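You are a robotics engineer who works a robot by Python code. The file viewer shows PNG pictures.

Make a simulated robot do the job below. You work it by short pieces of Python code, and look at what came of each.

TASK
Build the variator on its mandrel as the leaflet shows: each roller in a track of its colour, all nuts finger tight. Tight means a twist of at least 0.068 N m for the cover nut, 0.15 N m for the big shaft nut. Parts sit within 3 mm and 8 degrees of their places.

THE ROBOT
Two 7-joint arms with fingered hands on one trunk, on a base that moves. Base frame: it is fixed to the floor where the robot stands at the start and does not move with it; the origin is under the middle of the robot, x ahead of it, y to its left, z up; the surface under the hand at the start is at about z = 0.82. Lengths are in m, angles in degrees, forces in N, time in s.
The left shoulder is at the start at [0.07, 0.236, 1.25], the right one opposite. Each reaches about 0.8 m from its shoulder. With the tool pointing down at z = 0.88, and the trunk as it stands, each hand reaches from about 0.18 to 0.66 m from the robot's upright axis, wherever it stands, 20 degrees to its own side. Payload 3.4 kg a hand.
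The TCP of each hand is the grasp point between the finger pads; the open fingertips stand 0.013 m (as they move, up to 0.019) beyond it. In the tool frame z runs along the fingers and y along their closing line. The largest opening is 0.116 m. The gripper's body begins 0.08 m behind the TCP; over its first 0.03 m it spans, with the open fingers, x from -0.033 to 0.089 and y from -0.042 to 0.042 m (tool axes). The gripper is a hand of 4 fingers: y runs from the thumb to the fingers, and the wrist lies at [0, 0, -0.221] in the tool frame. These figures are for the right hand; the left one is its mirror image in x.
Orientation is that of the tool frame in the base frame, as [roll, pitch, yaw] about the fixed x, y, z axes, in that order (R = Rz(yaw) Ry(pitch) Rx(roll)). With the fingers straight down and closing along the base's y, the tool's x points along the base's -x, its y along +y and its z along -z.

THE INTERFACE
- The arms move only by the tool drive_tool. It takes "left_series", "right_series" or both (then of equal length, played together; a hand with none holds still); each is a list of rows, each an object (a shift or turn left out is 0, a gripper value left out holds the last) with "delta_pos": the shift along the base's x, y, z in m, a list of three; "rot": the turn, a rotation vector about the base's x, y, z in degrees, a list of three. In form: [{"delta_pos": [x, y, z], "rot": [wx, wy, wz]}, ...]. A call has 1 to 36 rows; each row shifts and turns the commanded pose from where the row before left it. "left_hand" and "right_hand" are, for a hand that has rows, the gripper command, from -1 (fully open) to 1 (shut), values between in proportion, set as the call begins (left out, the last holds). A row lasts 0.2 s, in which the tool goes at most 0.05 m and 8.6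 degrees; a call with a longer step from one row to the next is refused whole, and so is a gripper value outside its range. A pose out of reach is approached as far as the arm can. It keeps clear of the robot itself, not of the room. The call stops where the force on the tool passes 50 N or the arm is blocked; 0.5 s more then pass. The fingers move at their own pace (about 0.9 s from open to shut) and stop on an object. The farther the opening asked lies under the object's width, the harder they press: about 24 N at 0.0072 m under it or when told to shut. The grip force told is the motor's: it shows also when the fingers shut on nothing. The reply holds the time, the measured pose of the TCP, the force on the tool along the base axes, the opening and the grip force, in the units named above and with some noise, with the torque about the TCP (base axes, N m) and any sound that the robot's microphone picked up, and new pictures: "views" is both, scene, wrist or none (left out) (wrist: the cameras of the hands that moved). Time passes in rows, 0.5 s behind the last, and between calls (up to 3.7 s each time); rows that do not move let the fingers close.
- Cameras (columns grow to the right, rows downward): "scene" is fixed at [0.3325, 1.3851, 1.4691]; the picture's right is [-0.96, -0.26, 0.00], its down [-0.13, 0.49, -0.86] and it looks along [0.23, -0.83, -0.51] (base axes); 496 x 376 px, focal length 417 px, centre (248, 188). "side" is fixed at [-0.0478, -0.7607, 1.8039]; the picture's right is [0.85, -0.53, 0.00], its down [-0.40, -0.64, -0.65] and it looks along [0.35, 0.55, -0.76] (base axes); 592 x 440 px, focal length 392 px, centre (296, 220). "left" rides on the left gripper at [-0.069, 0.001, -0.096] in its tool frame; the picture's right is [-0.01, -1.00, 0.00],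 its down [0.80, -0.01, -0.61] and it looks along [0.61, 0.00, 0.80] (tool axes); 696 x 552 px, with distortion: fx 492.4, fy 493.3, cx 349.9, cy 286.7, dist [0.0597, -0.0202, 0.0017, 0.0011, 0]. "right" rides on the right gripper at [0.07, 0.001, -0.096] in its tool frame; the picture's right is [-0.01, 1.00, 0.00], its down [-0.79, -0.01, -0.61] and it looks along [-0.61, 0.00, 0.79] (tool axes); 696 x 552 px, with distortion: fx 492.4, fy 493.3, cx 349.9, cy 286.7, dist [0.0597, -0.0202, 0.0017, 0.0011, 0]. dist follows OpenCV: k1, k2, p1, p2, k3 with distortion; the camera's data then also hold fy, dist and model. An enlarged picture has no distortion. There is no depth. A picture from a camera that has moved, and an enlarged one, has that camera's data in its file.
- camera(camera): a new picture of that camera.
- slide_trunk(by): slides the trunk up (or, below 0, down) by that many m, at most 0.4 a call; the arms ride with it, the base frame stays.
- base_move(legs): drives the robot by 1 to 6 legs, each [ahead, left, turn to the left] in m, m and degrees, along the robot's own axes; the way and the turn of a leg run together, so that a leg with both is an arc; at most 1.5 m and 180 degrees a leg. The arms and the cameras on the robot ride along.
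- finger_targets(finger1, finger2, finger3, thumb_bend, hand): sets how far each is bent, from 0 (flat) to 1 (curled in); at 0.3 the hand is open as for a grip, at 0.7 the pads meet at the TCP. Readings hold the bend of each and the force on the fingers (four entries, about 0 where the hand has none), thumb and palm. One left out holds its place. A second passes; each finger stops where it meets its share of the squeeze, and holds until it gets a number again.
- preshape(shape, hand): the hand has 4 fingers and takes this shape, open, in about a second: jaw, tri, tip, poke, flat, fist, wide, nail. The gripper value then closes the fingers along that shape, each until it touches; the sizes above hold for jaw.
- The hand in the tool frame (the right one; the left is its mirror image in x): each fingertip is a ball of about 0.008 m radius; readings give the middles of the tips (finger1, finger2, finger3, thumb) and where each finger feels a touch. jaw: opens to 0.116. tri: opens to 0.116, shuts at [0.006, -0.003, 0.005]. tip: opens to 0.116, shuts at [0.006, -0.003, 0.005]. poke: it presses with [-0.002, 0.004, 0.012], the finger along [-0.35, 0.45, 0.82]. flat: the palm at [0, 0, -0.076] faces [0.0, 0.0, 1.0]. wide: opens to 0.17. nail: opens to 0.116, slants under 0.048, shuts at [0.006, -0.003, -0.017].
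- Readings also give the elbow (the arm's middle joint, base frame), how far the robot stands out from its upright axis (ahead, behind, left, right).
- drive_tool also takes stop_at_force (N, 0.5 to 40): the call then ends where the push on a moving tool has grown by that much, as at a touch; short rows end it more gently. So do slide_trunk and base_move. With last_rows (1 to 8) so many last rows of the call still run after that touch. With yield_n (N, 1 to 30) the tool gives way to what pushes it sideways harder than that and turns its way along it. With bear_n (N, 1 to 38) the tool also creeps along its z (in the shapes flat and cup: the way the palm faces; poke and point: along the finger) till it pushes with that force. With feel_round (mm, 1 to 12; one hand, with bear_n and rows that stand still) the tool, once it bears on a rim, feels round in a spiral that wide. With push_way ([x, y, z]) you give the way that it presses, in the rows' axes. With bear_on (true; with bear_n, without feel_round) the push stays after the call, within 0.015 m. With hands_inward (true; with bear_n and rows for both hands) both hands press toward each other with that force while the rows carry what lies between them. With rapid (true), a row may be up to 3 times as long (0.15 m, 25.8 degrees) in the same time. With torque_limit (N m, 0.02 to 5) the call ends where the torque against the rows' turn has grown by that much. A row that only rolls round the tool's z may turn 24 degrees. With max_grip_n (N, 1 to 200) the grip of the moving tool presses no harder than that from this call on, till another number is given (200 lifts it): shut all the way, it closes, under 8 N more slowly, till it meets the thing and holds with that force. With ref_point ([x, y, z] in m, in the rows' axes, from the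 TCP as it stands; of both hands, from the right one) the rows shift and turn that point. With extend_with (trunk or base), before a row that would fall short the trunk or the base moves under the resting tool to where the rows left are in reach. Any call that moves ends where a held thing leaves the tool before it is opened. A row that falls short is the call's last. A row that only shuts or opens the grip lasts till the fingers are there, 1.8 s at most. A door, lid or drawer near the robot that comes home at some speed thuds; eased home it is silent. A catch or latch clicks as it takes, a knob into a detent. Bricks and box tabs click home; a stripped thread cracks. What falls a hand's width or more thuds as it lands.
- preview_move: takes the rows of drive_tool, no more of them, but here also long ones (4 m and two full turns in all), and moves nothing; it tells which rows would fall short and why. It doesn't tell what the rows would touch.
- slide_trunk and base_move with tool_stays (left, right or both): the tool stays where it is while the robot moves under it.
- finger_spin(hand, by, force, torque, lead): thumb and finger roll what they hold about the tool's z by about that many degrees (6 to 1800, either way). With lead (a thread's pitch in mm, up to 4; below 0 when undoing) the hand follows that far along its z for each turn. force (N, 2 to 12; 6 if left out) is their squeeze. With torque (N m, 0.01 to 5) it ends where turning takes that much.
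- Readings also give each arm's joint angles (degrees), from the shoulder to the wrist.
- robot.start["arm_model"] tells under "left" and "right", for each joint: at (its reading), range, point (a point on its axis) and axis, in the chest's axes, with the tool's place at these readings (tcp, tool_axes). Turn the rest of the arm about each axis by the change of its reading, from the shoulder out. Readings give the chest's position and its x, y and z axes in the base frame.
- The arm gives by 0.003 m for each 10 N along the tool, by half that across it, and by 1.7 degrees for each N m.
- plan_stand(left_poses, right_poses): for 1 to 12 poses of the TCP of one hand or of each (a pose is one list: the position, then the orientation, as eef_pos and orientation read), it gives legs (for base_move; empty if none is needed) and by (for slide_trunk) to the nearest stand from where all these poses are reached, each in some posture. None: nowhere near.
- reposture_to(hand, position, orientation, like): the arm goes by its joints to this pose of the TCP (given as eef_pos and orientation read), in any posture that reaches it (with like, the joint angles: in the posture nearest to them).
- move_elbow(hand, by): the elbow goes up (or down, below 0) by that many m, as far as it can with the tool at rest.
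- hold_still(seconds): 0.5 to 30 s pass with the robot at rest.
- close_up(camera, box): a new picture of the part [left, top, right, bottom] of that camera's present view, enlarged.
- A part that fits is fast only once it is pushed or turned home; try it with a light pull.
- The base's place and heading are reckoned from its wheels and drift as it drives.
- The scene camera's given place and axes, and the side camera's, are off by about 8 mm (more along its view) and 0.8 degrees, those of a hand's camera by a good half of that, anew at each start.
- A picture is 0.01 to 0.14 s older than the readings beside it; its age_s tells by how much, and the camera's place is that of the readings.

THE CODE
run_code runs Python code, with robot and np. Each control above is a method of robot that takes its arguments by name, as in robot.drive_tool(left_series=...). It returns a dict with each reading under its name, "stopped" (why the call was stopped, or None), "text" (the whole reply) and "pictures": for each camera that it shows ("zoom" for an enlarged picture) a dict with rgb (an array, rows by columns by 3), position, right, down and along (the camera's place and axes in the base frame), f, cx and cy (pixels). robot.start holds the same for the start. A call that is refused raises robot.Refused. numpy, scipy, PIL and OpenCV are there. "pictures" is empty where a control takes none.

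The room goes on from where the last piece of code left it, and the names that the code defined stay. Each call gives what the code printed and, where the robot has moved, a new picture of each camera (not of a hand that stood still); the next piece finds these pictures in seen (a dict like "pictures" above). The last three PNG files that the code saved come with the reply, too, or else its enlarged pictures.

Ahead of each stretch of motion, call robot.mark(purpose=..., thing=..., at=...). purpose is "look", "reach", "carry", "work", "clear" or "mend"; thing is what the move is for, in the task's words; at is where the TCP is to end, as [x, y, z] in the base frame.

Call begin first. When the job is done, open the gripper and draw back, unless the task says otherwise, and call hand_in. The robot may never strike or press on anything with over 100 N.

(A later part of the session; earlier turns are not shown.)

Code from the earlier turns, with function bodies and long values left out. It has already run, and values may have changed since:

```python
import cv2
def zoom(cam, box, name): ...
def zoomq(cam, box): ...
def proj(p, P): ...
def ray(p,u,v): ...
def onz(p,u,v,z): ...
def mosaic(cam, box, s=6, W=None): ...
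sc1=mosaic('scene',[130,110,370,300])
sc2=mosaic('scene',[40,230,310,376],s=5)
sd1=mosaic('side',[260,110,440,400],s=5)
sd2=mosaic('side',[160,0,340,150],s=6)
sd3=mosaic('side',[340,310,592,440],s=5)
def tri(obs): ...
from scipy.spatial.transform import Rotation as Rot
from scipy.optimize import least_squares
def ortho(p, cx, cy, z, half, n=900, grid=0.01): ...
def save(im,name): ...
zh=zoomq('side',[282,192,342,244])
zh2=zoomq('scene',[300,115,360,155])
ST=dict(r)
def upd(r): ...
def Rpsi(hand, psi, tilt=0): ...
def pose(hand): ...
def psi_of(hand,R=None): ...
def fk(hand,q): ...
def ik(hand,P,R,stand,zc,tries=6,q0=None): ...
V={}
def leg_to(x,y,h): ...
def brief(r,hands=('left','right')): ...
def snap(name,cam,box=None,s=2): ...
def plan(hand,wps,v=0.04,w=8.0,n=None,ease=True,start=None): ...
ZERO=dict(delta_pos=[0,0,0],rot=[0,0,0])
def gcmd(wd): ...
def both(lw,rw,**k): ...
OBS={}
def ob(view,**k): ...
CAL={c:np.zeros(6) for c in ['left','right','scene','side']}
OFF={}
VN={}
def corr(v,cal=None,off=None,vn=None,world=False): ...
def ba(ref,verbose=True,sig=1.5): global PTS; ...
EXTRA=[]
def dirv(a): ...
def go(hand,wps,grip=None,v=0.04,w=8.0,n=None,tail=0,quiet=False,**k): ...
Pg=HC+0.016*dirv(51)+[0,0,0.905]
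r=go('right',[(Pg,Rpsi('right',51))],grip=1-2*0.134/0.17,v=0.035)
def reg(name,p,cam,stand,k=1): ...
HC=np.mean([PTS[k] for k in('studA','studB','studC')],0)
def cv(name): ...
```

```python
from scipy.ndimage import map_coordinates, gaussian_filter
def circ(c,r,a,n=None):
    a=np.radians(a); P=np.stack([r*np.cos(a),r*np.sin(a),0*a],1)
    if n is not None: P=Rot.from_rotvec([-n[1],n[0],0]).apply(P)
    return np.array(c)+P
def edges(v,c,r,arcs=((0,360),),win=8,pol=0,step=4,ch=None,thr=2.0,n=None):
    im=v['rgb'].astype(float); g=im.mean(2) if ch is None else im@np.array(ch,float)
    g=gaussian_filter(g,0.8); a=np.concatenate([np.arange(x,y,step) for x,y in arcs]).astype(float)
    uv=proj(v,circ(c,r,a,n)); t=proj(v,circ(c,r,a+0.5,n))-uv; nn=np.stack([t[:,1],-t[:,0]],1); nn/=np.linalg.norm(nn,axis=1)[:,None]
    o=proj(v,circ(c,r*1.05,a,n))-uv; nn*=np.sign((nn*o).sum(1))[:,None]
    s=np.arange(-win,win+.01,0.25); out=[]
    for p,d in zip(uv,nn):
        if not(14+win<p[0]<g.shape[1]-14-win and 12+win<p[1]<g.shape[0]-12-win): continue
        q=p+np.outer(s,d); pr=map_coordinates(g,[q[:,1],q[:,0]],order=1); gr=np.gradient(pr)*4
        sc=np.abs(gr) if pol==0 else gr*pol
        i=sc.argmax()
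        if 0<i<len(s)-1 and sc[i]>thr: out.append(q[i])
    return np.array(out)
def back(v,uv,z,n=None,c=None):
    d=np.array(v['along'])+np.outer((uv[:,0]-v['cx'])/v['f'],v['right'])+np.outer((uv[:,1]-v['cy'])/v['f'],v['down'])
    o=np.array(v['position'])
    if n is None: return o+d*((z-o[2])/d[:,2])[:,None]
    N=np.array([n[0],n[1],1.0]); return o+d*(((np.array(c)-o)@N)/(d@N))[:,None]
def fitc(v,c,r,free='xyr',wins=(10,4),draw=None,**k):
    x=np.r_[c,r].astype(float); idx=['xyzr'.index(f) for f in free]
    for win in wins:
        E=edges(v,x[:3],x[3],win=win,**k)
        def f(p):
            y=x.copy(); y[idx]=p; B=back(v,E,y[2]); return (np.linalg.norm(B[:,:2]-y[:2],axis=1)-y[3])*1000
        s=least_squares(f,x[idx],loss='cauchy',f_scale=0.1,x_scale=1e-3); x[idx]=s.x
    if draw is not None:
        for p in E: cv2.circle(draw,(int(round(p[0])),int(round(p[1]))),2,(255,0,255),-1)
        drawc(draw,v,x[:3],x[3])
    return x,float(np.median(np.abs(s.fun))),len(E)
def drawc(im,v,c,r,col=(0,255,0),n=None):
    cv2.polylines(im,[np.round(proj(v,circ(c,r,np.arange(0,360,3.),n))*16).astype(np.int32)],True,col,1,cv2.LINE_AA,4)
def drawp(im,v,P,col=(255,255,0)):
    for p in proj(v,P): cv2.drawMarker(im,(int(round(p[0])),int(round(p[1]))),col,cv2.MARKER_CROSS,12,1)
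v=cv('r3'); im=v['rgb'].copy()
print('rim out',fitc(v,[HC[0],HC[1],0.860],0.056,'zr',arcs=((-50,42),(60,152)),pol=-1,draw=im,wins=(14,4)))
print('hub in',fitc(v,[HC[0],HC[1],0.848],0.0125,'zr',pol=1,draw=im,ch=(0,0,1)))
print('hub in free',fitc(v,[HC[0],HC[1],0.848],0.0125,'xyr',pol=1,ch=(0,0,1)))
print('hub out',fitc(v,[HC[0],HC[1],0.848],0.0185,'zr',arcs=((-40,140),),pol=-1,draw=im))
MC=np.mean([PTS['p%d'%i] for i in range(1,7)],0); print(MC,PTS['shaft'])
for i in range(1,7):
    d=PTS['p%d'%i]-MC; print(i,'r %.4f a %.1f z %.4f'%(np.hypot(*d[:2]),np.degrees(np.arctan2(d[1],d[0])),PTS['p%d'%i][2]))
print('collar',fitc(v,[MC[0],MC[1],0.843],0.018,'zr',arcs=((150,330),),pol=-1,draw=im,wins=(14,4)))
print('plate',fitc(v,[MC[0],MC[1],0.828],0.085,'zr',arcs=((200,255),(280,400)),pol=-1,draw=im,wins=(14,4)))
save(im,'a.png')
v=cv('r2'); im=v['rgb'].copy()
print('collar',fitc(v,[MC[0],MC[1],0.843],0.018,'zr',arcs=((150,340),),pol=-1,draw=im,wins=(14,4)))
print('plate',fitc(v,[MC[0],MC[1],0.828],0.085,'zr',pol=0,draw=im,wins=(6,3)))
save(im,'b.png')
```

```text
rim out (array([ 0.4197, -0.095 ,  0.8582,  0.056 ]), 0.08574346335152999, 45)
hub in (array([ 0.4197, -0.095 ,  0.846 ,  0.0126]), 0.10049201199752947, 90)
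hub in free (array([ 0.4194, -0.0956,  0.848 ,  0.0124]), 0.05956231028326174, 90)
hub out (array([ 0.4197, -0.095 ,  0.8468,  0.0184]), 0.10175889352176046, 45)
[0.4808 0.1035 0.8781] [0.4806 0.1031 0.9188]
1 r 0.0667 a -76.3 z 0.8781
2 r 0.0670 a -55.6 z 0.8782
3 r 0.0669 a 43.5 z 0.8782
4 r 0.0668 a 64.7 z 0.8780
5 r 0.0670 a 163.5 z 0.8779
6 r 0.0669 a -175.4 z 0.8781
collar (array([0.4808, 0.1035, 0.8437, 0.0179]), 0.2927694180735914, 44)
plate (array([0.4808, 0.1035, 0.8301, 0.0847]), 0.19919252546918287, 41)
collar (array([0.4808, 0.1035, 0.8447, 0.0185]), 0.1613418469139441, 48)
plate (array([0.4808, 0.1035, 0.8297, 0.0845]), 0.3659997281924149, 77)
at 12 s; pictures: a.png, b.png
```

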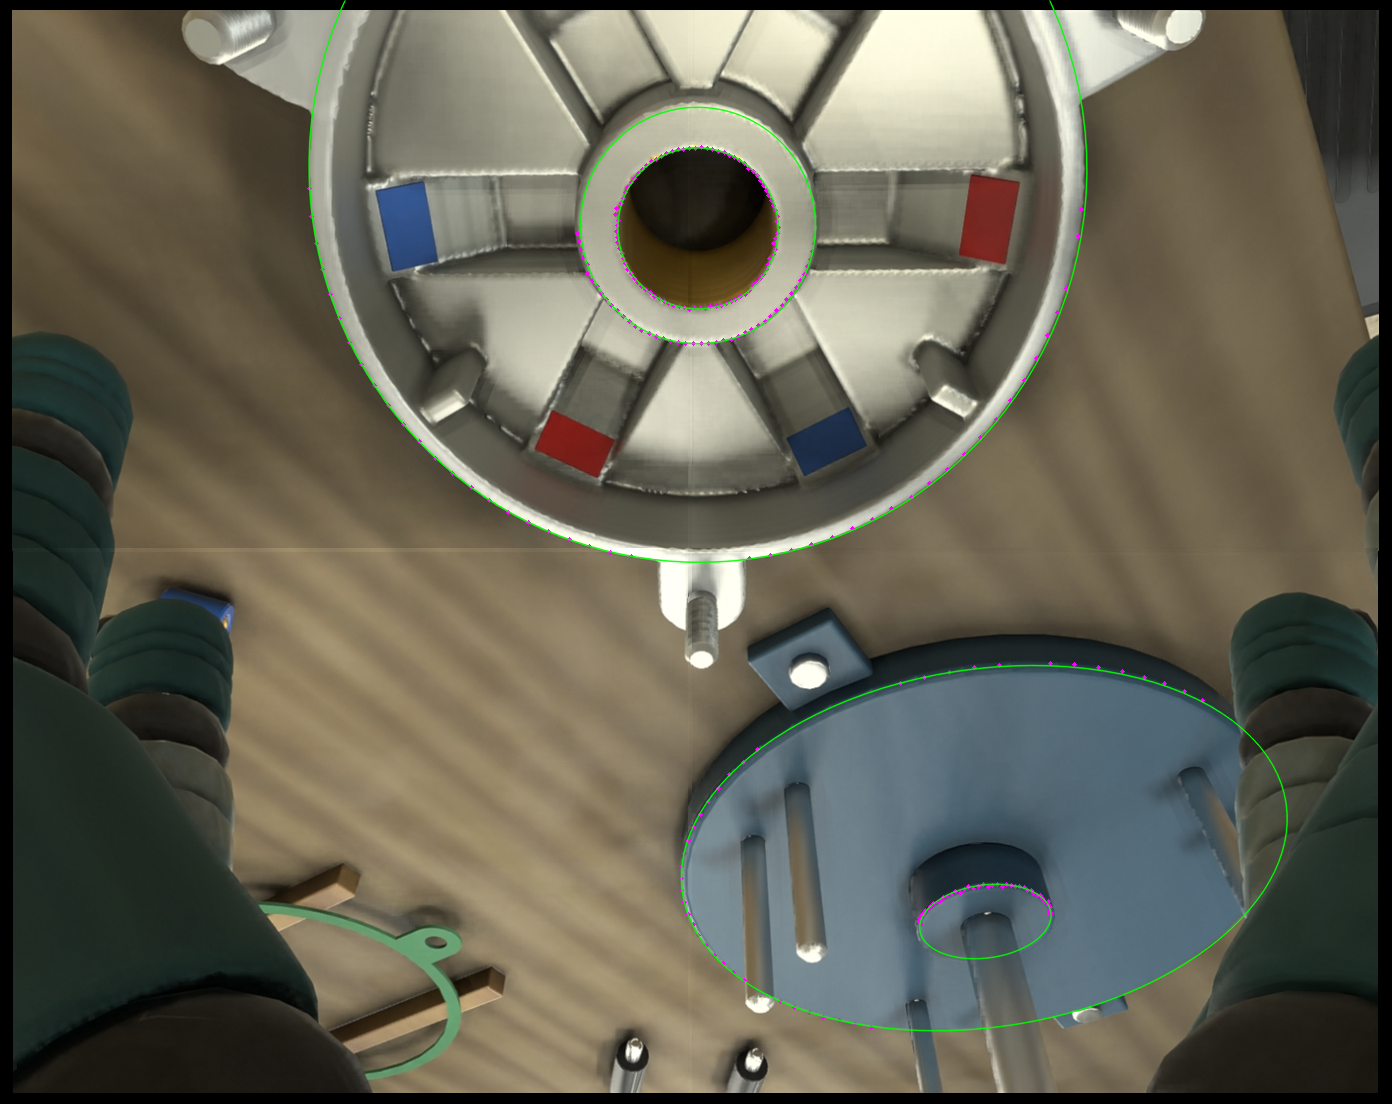

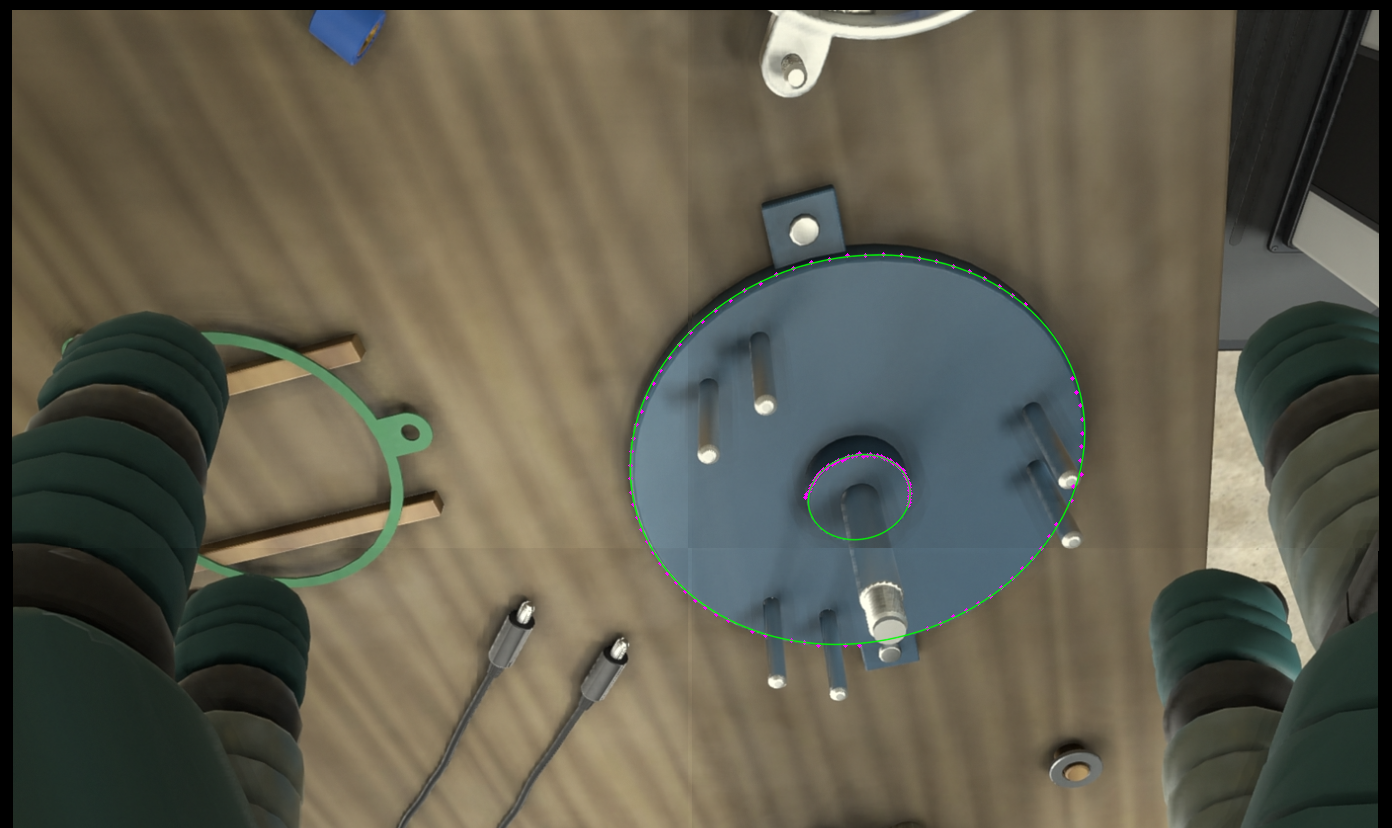

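```python
Pg=np.r_[HC[:2],0]+0.016*dirv(51.1)+[0,0,0.850]
r=go('right',[(Pg,Rpsi('right',51.1))],v=0.018)
robot.mark(purpose="reach",thing="housing",at=[float(x) for x in Pg])
r=upd(robot.drive_tool(right_series=[ZERO]*3,right_hand=0.3)); print(r['text'])
snap('r4','right',s=2); save(V['r4']['rgb'],'a.png')
```

```text
right [0.4308, -0.083, 0.8493] [179.9, 0.0, -128.8] psi 51.2 F [0.1, 0.4, -0.3] M [0.0, 0.01, 0.0] w 0.1348 gf 0.0 q [92.0, 45.4, -125.2, 106.1, -98.9, 57.2, 81.9]
  > right joints allow a turn about the tool's z of: [90.0, -250.0]
t: 14.8
left_eef_pos: [0.6986, 0.534, 0.991]
left_orientation: [179.5, 0.2, -15.3]
left_contact_force: [0.5, -0.3, 0.5]
left_mean force: [0.09, 0.06, 0.2]
left_moment: [0.02, 0.01, 0.01]
left_width: 0.0497
left_gripper_force: 0.1
left_shape: tip
left_bend: [0.53, 0.53, 0.53, 0.52]
left_finger forces: [0.0, 0.0, 0.0, 0.1, 0.0, 0.0]
left_fingertips: [[-0.0183, 0.0323, 0.0045], [0.0186, 0.0331, 0.0051], [0.019, -0.0333, 0.0049], [-0.0189, -0.0333, 0.0038]]
left_joint angles: [43.0, 70.3, -36.9, 86.4, -104.4, 96.7, 102.9]
left_elbow: [0.4148, 0.6555, 1.1867]
right_eef_pos: [0.4298, -0.0819, 0.8498]
right_orientation: [179.8, -0.1, -128.8]
right_contact_force: [0.7, 1.1, 1.9]
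right_mean force: [0.37, 0.42, 0.45]
right_moment: [0.01, 0.12, 0.0]
right_width: 0.0993
right_gripper_force: 23.7
right_shape: wide
right_bend: [0.35, 0.44, 0.4, 0.33]
right_finger forces: [28.3, 20.2, 21.7, 0.0, 24.4, 0.1]
right_fingertips: [[0.019, 0.0589, 0.0059], [-0.019, 0.0467, 0.0049], [-0.0189, -0.0509, 0.0046], [0.0194, -0.0662, 0.0027]]
right_touch: [[0.018, 0.0532, -0.0083], [-0.0159, 0.0404, 0.0047], [-0.0151, -0.0466, 0.0037], [0.0179, -0.0588, -0.0085]]
right_joint angles: [92.0, 45.3, -125.1, 106.0, -98.7, 57.3, 81.9]
right_elbow: [0.2246, -0.2338, 1.2401]
right joints allow a turn about the tool's z of: [90.0, -250.0]
trunk travel left (down, up): [-0.756, 0.184]
robot x, y, heading: [0.1017, 0.2497, -19.7]
stands out: [0.507, 0.263, 0.554, 0.488]
chest position: [0.1042, 0.2493, 1.2496]
chest axes: [[0.9412, -0.3377, -0.0025], [0.3377, 0.9413, -0.0012], [0.0027, 0.0003, 1.0]]
at 15 s; pictures: scene, right, side, a.png
```

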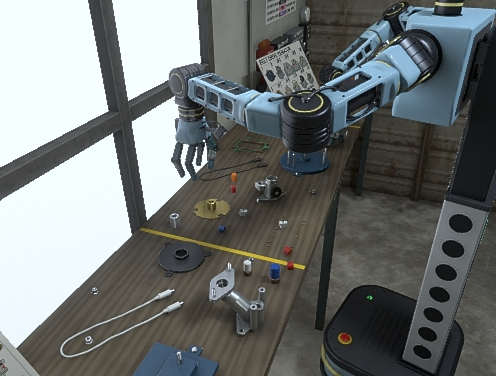

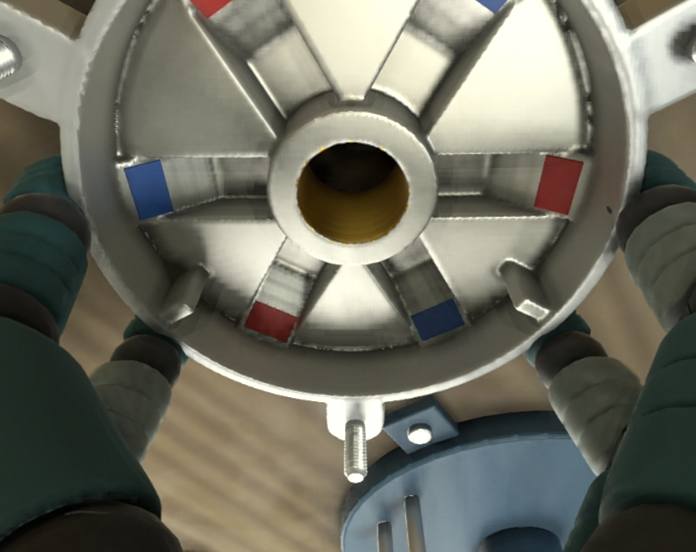

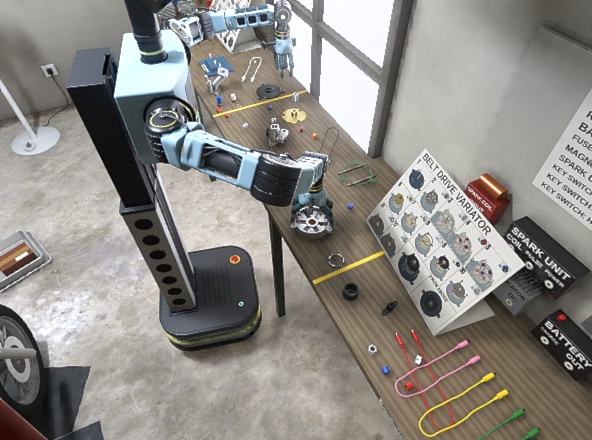

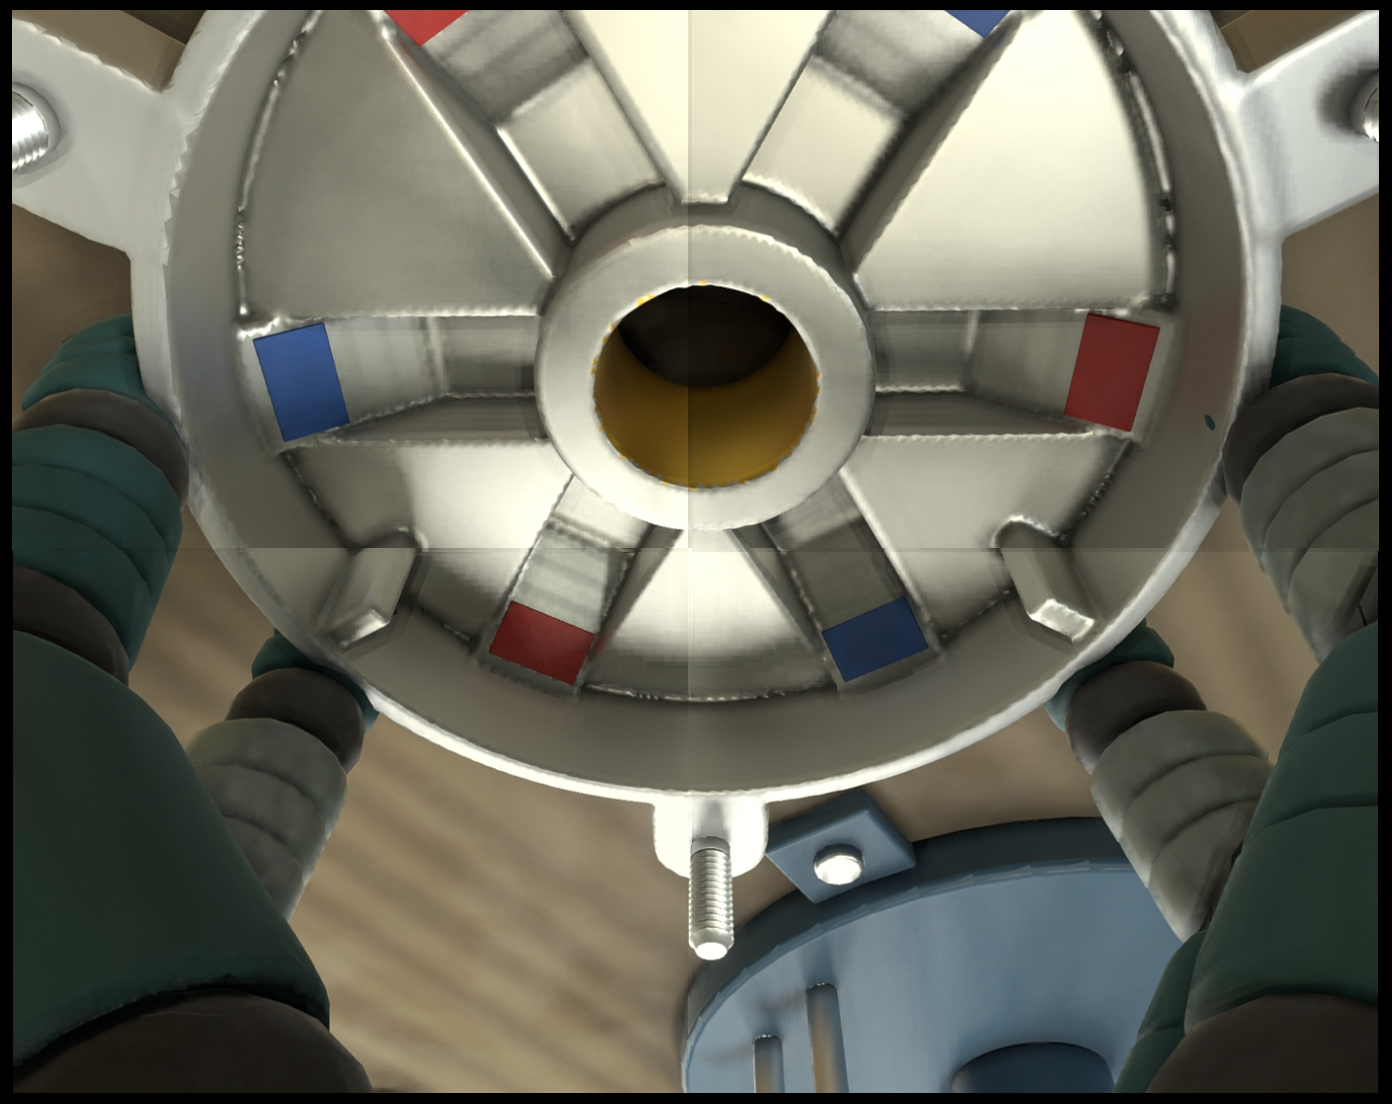

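```python
ob('r4',scrB=(839,867))
def totool(hand,P,st=None):
    st=st or ST; p=np.array(st[hand+'_eef_pos']); R=Rot.from_euler('xyz',st[hand+'_orientation'],degrees=True); return R.inv().apply(np.array(P)-p)
v=cv('r4'); im=v['rgb'].copy()
a=fitc(v,[HC[0],HC[1],0.847],0.0125,'xyr',pol=1,draw=im,ch=(0,0,1)); print(a, totool('right',a[0][:3]))
b=fitc(v,[HC[0],HC[1],0.8582],0.056,'xyr',arcs=((20,42),(60,85),(-60,-45),(147,162)),pol=-1,draw=im); print(b, totool('right',b[0][:3]))
print('studA',onz(v,711,950,0.875),'scrB',onz(v,839,867,PTS['scrB'][2]),PTS['scrB'])
Htool=totool('right',a[0][:3])
sA=onz(v,711,950,0.875)-a[0][:3]; earang=np.degrees(np.arctan2(sA[1],sA[0])); print(earang, psi_of('right'))
```

```text
(array([ 0.4199, -0.095 ,  0.847 ,  0.0125]), 0.06654417523806883, 89) [ 0.0164 -0.0005  0.0028]
(array([ 0.4205, -0.0944,  0.8582,  0.0562]), 0.03653888646889397, 20) [ 0.0156 -0.0006 -0.0084]
studA [ 0.4609 -0.0438  0.875 ] scrB [0.4711 0.0091 0.8278] [0.4708 0.009  0.8278]
51.30209199521037 51.19999999999999
at 15 s; pictures: none, as the robot has not moved
```

```python
def tipsW(st,hand):
    p=np.array(st[hand+'_eef_pos']); R=Rot.from_euler('xyz',st[hand+'_orientation'],degrees=True); return p+R.apply(np.array(st[hand+'_fingertips']))
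def showtips(name,rb=0.008):
    v=corr(V[name]); im=v['rgb'].copy(); T=tipsW(v['st'],v['cam'])
    for t in T:
        d=t-v['position']; D=np.linalg.norm(d); d/=D; e1=np.cross(d,[0,0,1]); e1/=np.linalg.norm(e1); e2=np.cross(d,e1); a=np.radians(np.arange(0,360,5))
        P=t-d*rb*rb/D+np.sqrt(1-(rb/D)**2)*rb*(np.outer(np.cos(a),e1)+np.outer(np.sin(a),e2))
        cv2.polylines(im,[np.round(proj(v,P)*16).astype(np.int32)],True,(255,0,0),1,cv2.LINE_AA,4)
    return im
ob('r4',studA=(711,950),bush=tuple(proj(v,a[0][:3])[0]))
v3=cv('r3'); a3=fitc(v3,[HC[0],HC[1],0.847],0.0125,'xyr',pol=1,ch=(0,0,1)); ob('r3',bush=tuple(proj(v3,a3[0][:3])[0]))
OBS.pop(('zh','bush')); 
st4=V['r4']['st']
EXTRA=[lambda cal,P: np.array([(totool('right',P['bush'],st4)[1]+0.0029)/0.0004])]
ba(1)
save(showtips('r2'),'a.png'); save(showtips('l2'),'b.png')
```

```text
l1 rms 0.4 []
l2 rms 0.2 []
r0 rms 0.5 []
r1 rms 0.5 []
r2 rms 0.5 []
r3 rms 0.7 []
r4 rms 0.4 []
sc1 rms 0.4 []
sd1 rms 0.7 []
sd2 rms 0.5 []
zh rms 0.8 []
zh2 rms 0.6 []
left rot [-0.19  0.13 -0.13] +- [0.36 0.34 0.24] t [1.6 1.  0.2] +- [2.8 2.7 2.7]
right rot [-0.17 -0.36 -0.16] +- [0.15 0.14 0.13] t [-3.7 -0.4 -0.8] +- [0.7 2.2 2.4]
scene rot [ 0.38 -0.07  0.42] +- [0.19 0.17 0.19] t [ 2.2  3.5 -0.1] +- [4.3 4.6 4.8]
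side rot [-0.25 -0.48 -0.09] +- [0.18 0.18 0.18] t [ 1.9 -0.1  3. ] +- [4.4 4.6 4.4]
{0: array([ 2.51,  3.69, -0.  ])}
at 15 s; pictures: a.png, b.png
```

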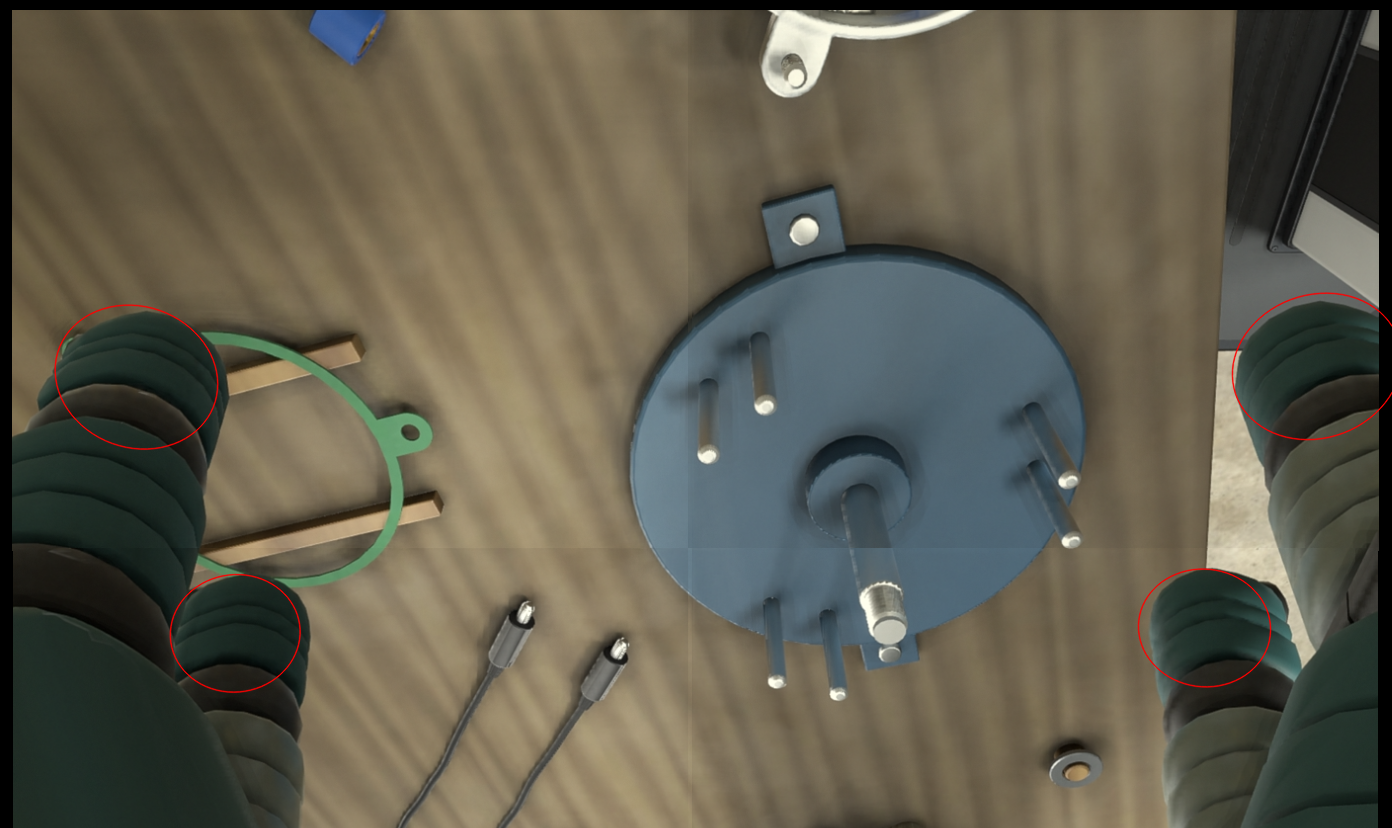

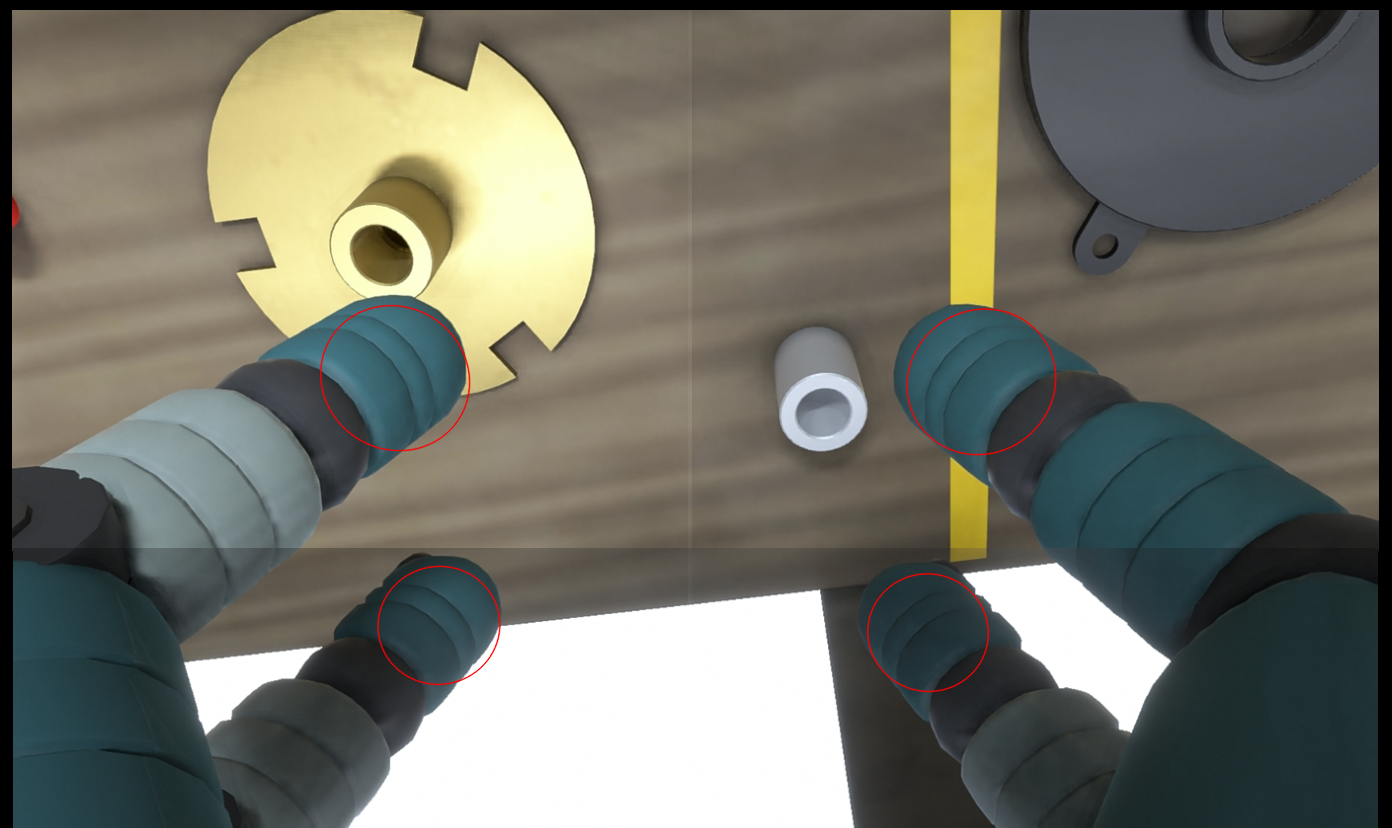

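```python
def sil(v,t,rb=0.008):
    d=t-v['position']; D=np.linalg.norm(d); d=d/D; e1=np.cross(d,[0,0,1]); e1/=np.linalg.norm(e1); e2=np.cross(d,e1); a=np.radians(np.arange(0,360,3))
    return proj(v,t-d*rb*rb/D+np.sqrt(1-(rb/D)**2)*rb*(np.outer(np.cos(a),e1)+np.outer(np.sin(a),e2)))
TIPOBS={'r2':[(1237,302),(1150,569),(310,574),(229,312)],'l2':[(466,296),(501,556),(859,562),(895,305)]}
def tipres(cal,P):
    out=[]
    for nm,obs in TIPOBS.items():
        v=corr(V[nm],cal); T=tipsW(v['st'],v['cam'])
        for t,(u,vv) in zip(T,obs):
            s=sil(v,t); out+= [((s[:,0].min() if u>700 else s[:,0].max())-u)/5,(s[:,1].min()-vv)/6]
    return np.array(out)
print(tipres(CAL,None))
EXTRA=[EXTRA[0],tipres]
ba(1); print(tipres(CAL,None))
MC=np.mean([PTS['p%d'%i] for i in range(1,7)],0); print(MC,PTS['shaft'])
angs=[np.degrees(np.arctan2(*(PTS['p%d'%i]-MC)[1::-1])) for i in range(1,7)]
MA=np.mean([(angs[0]+angs[1])/2+120,(angs[2]+angs[3])/2,(angs[4]+angs[5]+360)/2-120]); print(MA)
Htool=totool('right',PTS['bush'],st4); sA=PTS['studA']-PTS['bush']; ea=np.degrees(np.arctan2(sA[1],sA[0])); print(Htool,ea,PTS['bush'])
```

```text
[-1.0217 -1.5531 -2.4134 -0.0747 -2.079   0.0072 -2.3576 -1.2268  0.6149  1.5241 -0.3189  1.6485  1.66    1.8922  2.3135  0.5913]
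l1 rms 0.4 []
l2 rms 0.2 []
r0 rms 0.5 []
r1 rms 0.6 []
r2 rms 0.5 []
r3 rms 0.7 []
r4 rms 0.4 []
sc1 rms 0.5 []
sd1 rms 0.7 []
sd2 rms 0.5 []
zh rms 0.8 []
zh2 rms 0.5 []
left rot [-0.15  0.09 -0.18] +- [0.26 0.25 0.22] t [ 2.4  2.4 -1.9] +- [0.7 0.7 1.2]
right rot [-0.21 -0.31 -0.1 ] +- [0.13 0.14 0.11] t [-4.6 -0.9 -1.5] +- [0.5 0.5 0.6]
scene rot [ 0.29 -0.04  0.42] +- [0.17 0.16 0.18] t [ 1.7  1.1 -1.5] +- [4.2 4.1 4.1]
side rot [-0.19 -0.54 -0.02] +- [0.16 0.17 0.17] t [2.9 1.6 1.4] +- [4.2 3.6 3.8]
{0: array([ 3.14,  3.24, -0.  ])}
[-0.2422 -0.7381 -1.667   0.3279 -0.5284  0.5754 -0.4656 -0.2717  0.2289  0.3669 -0.7543  0.0438  0.1122  0.3405  0.306  -0.5197]
[0.4823 0.1016 0.8786] [0.4822 0.1011 0.9193]
54.19686328794095
[ 0.0176 -0.0033  0.0027] 51.30058649371759 [ 0.4213 -0.0977  0.8471]
at 15 s; pictures: none, as the robot has not moved
```

```python
Rt=Rpsi('right',54.1); T=np.r_[MC[:2],0]-Rt.apply(Htool)*[1,1,0]
robot.mark(purpose="carry",thing="housing",at=[float(T[0]),float(T[1]),0.874])
p0=pose('right')[0]
r=go('right',[(p0+[0.002,0.006,0.045],None),((0.458,0.0,0.96),Rt),(T+[0,0,0.965],Rt),(T+[0,0,0.935],Rt),(T+[0,0,0.893],Rt)],v=0.025)
print(r['right_finger forces'],r['right_touch'])
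snap('r5','right',s=2); save(V['r5']['rgb'],'a.png')
```

```text
right [0.4899, 0.1158, 0.891] [-179.7, 0.1, -126.0] psi 54.0 F [-0.1, 0.6, -5.3] M [0.06, -0.03, -0.02] w 0.0993 gf 23.9 q [91.6, 11.1, -115.8, 94.3, -90.6, 64.3, 99.3]
  > right_touch: [[0.0176, 0.0524, -0.0077], [-0.0163, 0.0411, 0.0045], [-0.0157, -0.0466, 0.004], [0.0186, -0.0588, -0.0089]]
  > right joints allow a turn about the tool's z of: [70.0, -270.0]
[27.6, 21.1, 23.8, 0.0, 24.1, 0.0] [[0.0176, 0.0524, -0.0077], [-0.0163, 0.0411, 0.0045], [-0.0157, -0.0466, 0.004], [0.0186, -0.0588, -0.0089]]
at 18 s; pictures: scene, right, side, a.png
```

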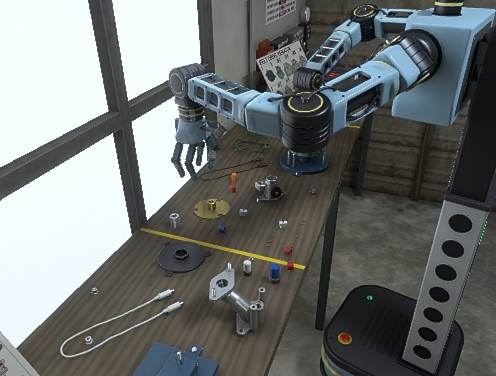

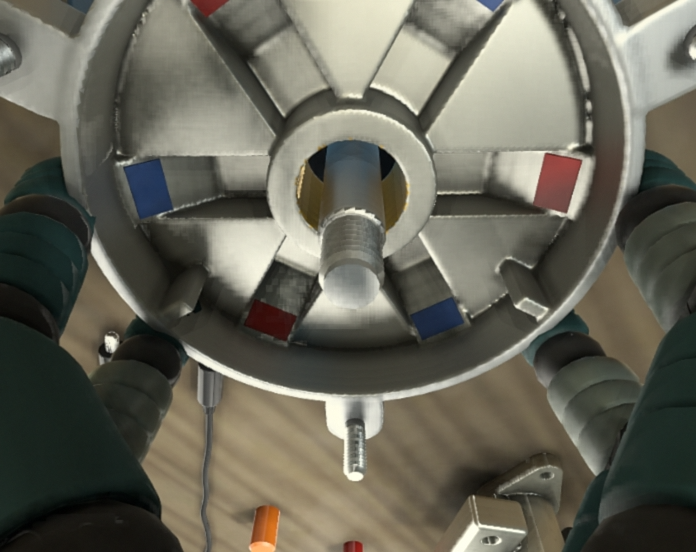

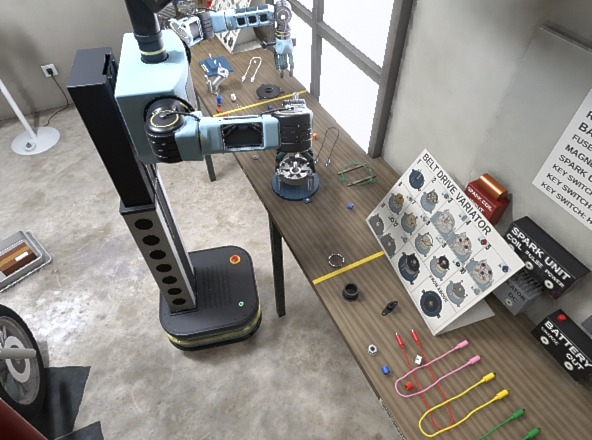

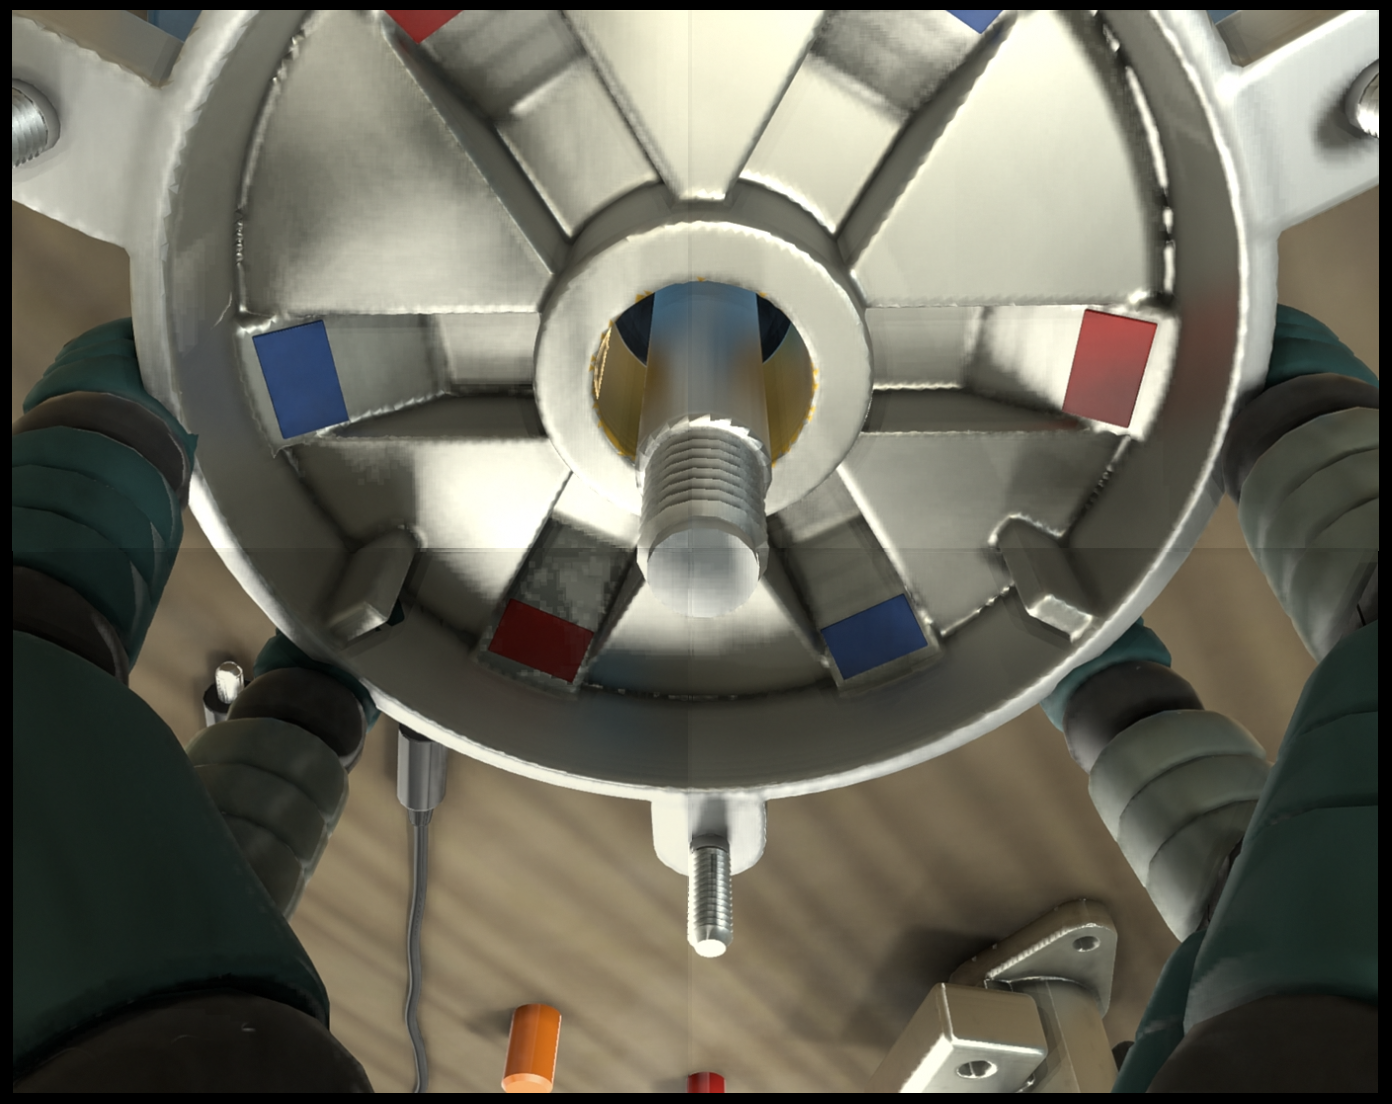

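```python
v=cv('r5'); im=v['rgb'].copy(); p,R=pose('right'); hc=p+R.apply(Htool)
a=fitc(v,hc,0.0125,'xy',arcs=((-50,0),(110,320)),pol=1,draw=im,ch=(0,0,1)); print('bore',a,hc)
b=fitc(v,PTS['shaft'],0.005,'xyr',draw=im,wins=(14,5),step=8); print('shaft',b)
print('shaft click',onz(v,704,574,PTS['shaft'][2]))
sA=onz(v,710,947,hc[2]+0.028)-a[0][:3]; print(np.degrees(np.arctan2(sA[1],sA[0])), np.hypot(*sA[:2]))
print('plug2',onz(v,229,668,PTS['plug2'][2]),PTS['plug2'], 'T',T)
save(im[150:750,400:1000],'a.png')
zs=zoomq('side',[265,145,325,205]); save(cv2.resize(zs['rgb'],None,fx=2,fy=2,interpolation=cv2.INTER_CUBIC),'b.png')
```

```text
bore (array([0.48  , 0.0994, 0.8883, 0.0125]), 0.08979712463639926, 31) [0.4822 0.0996 0.8883]
shaft (array([0.4809, 0.1012, 0.9193, 0.005 ]), 0.02866165320300658, 41)
shaft click [0.4808 0.1013 0.9193]
54.66863455145913 0.06570051449292438
plug2 [0.6262 0.1171 0.8261] [0.5996 0.1512 0.8261] T [0.49   0.1178 0.    ]
at 18 s; pictures: a.png, b.png
```

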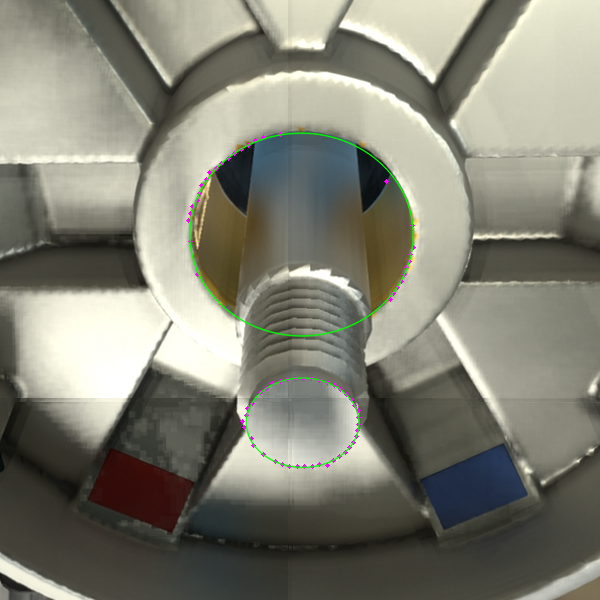

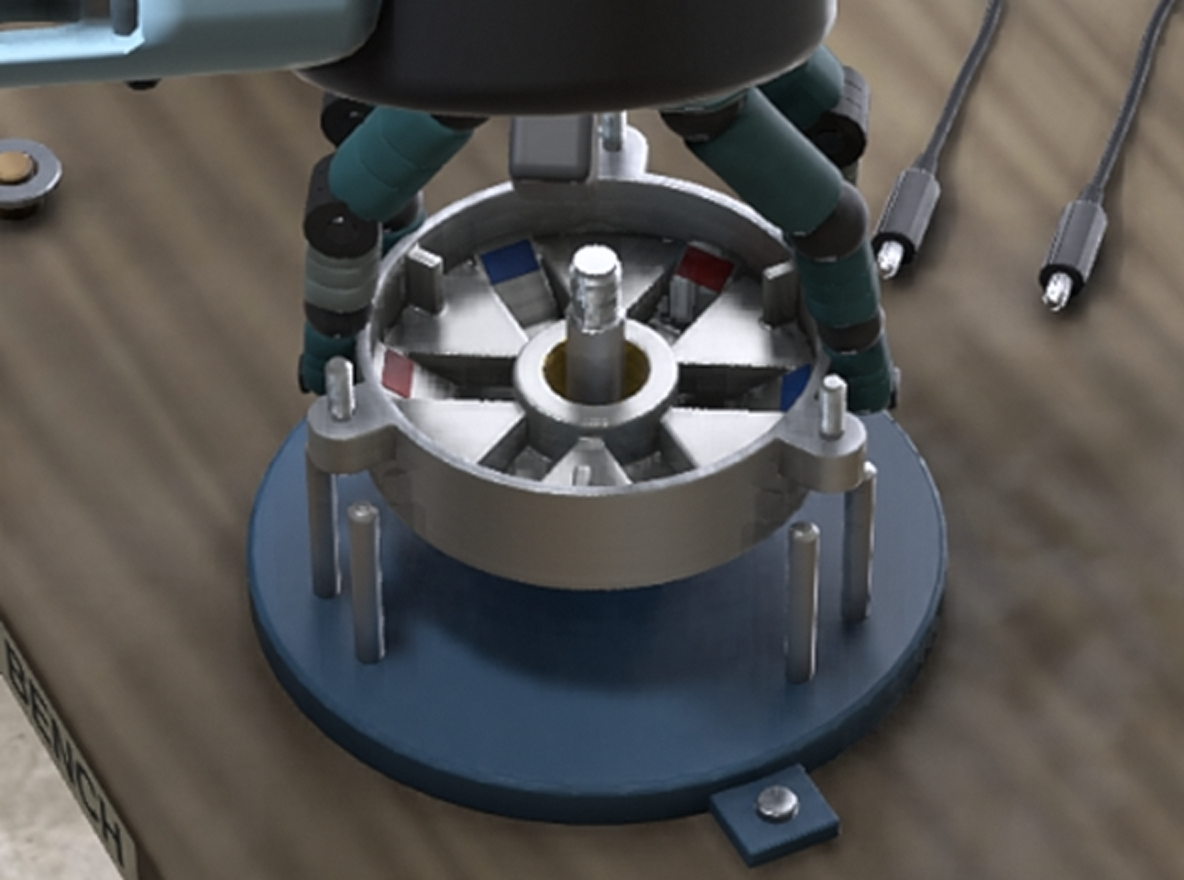

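```python
def shift(vA,vB,box,search=20):
    l,t,r_,b_=box
    def g(im):
        x=im.astype(np.float32); x=x[...,0]-x[...,2] if True else x.mean(2)
        return x
    A=g(vA['rgb'])[t:b_,l:r_]; B=g(vB['rgb'])[t-search:b_+search,l-search:r_+search]
    m=cv2.matchTemplate(B,A,cv2.TM_CCOEFF_NORMED); i,j=np.unravel_index(m.argmax(),m.shape)
    dx=0.5*(m[i,j-1]-m[i,j+1])/(m[i,j-1]-2*m[i,j]+m[i,j+1]); dy=0.5*(m[i-1,j]-m[i+1,j])/(m[i-1,j]-2*m[i,j]+m[i+1,j])
    return np.array([j+dx-search,i+dy-search]),m.max()
for box in [(235,305,370,460),(1050,295,1175,445),(475,590,610,700),(810,585,940,700)]: print(shift(V['r4'],V['r5'],box))
print(V['r5']['position'],V['r4']['position'], ST['right_eef_pos'])
v4=cv('r4'); pc=lambda v,P: np.array([v['right'],v['down'],v['along']])@(P-v['position'])
hcam=pc(v4,PTS['bush']); print(hcam)
v=cv('r5'); u=OBS[('r4','bush')]+[-2.3,-3]; d=ray(v,*u); bore=v['position']+d*np.linalg.norm(hcam); print(bore, b[0][:3]-bore)
```

```text
(array([-0.7081, -2.2764]), np.float32(0.99076796))
(array([-2.1166, -5.3246]), np.float32(0.89928895))
(array([-0.9203, -2.2514]), np.float32(0.9714331))
(array([-0.9525, -2.7591]), np.float32(0.9783505))
[0.4462 0.0628 0.9877] [ 0.3868 -0.1335  0.9467] [0.4899, 0.1158, 0.891]
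[ 0.0006 -0.0202  0.1107]
[0.4799 0.0996 0.8882] [0.001  0.0016 0.0312]
at 18 s; pictures: none, as the robot has not moved
```

```python
MOUNT={}
for h,nm in [('right','r0'),('left','l0')]:
    v=V[nm]; p=np.array(robot.start[h+'_eef_pos']); R=Rot.from_euler('xyz',robot.start[h+'_orientation'],degrees=True)
    print(h,R.inv().apply(v['position']-p),R.inv().apply(np.array([v['right'],v['down'],v['along']])))
for nm in ['r2','r3','r4','r5','l2']:
    v=V[nm]; h=v['cam']; p=np.array(v['st'][h+'_eef_pos']); R=Rot.from_euler('xyz',v['st'][h+'_orientation'],degrees=True)
    print(nm,R.inv().apply(v['position']-p),R.inv().apply(np.array([v['right'],v['along']])).ravel())
def row(dp=(0,0,0),rot=(0,0,0)): return dict(delta_pos=[float(x) for x in dp],rot=[float(x) for x in rot])
rows=[row((0.001,0.0016,-0.003))]+[row((0,0,-0.003))]*7
r=upd(robot.drive_tool(right_series=rows,stop_at_force=5.5)); brief(r,('right',))
snap('r6','right',s=2); save(V['r6']['rgb'],'a.png')
zs=zoomq('side',[265,145,325,205]); save(cv2.resize(zs['rgb'],None,fx=2,fy=2,interpolation=cv2.INTER_CUBIC),'b.png')
```

```text
right [ 0.0723  0.0024 -0.0957] [[-0.0083  1.     -0.0003]
 [-0.7945 -0.0068 -0.6072]
 [-0.6071 -0.0048  0.7946]]
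left [-0.0694  0.0009 -0.097 ] [[-0.0092 -1.      0.0007]
 [ 0.7953 -0.0078 -0.6063]
 [ 0.6063 -0.005   0.7953]]
r2 [ 0.0681  0.0019 -0.0964] [-0.0082  1.     -0.0021 -0.6071 -0.0033  0.7946]
r3 [ 0.067   0.002  -0.0956] [-0.0082  0.9999  0.0003 -0.6058 -0.0053  0.7956]
r4 [ 0.0673  0.0015 -0.0968] [-0.0092  0.9999 -0.0008 -0.6072 -0.0049  0.7946]
r5 [ 0.0684  0.0037 -0.0968] [-0.0081  0.9999 -0.0027 -0.6057 -0.0029  0.7958]
l2 [-0.0696  0.0001 -0.0966] [-0.0073 -1.      0.0009  0.605  -0.0037  0.7963]
STOPPED: stopped in row 7 (right hand): the force on the tool changed by as much as was asked; the commanded pose now lies on the row's line, as far along as the tool got
right [0.4911, 0.119, 0.8775] [-179.9, -0.1, -126.1] psi 53.9 F [-1.6, -0.9, -3.7] M [0.07, 0.0, -0.11] w 0.0993 gf 24.0 q [89.8, 9.8, -116.6, 92.0, -91.6, 63.3, 99.1]
  > right_touch: [[0.0181, 0.0529, -0.0083], [-0.0158, 0.0405, 0.0052], [-0.016, -0.0467, 0.0041], [0.0182, -0.0586, -0.009]]
  > right joints allow a turn about the tool's z of: [70.0, -270.0]
  > stopped in row 7 (right hand): the force on the tool changed by as much as was asked; the commanded pose now lies on the row's line, as far along as the tool got
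at 20 s; pictures: scene, right, side, a.png, b.png
```

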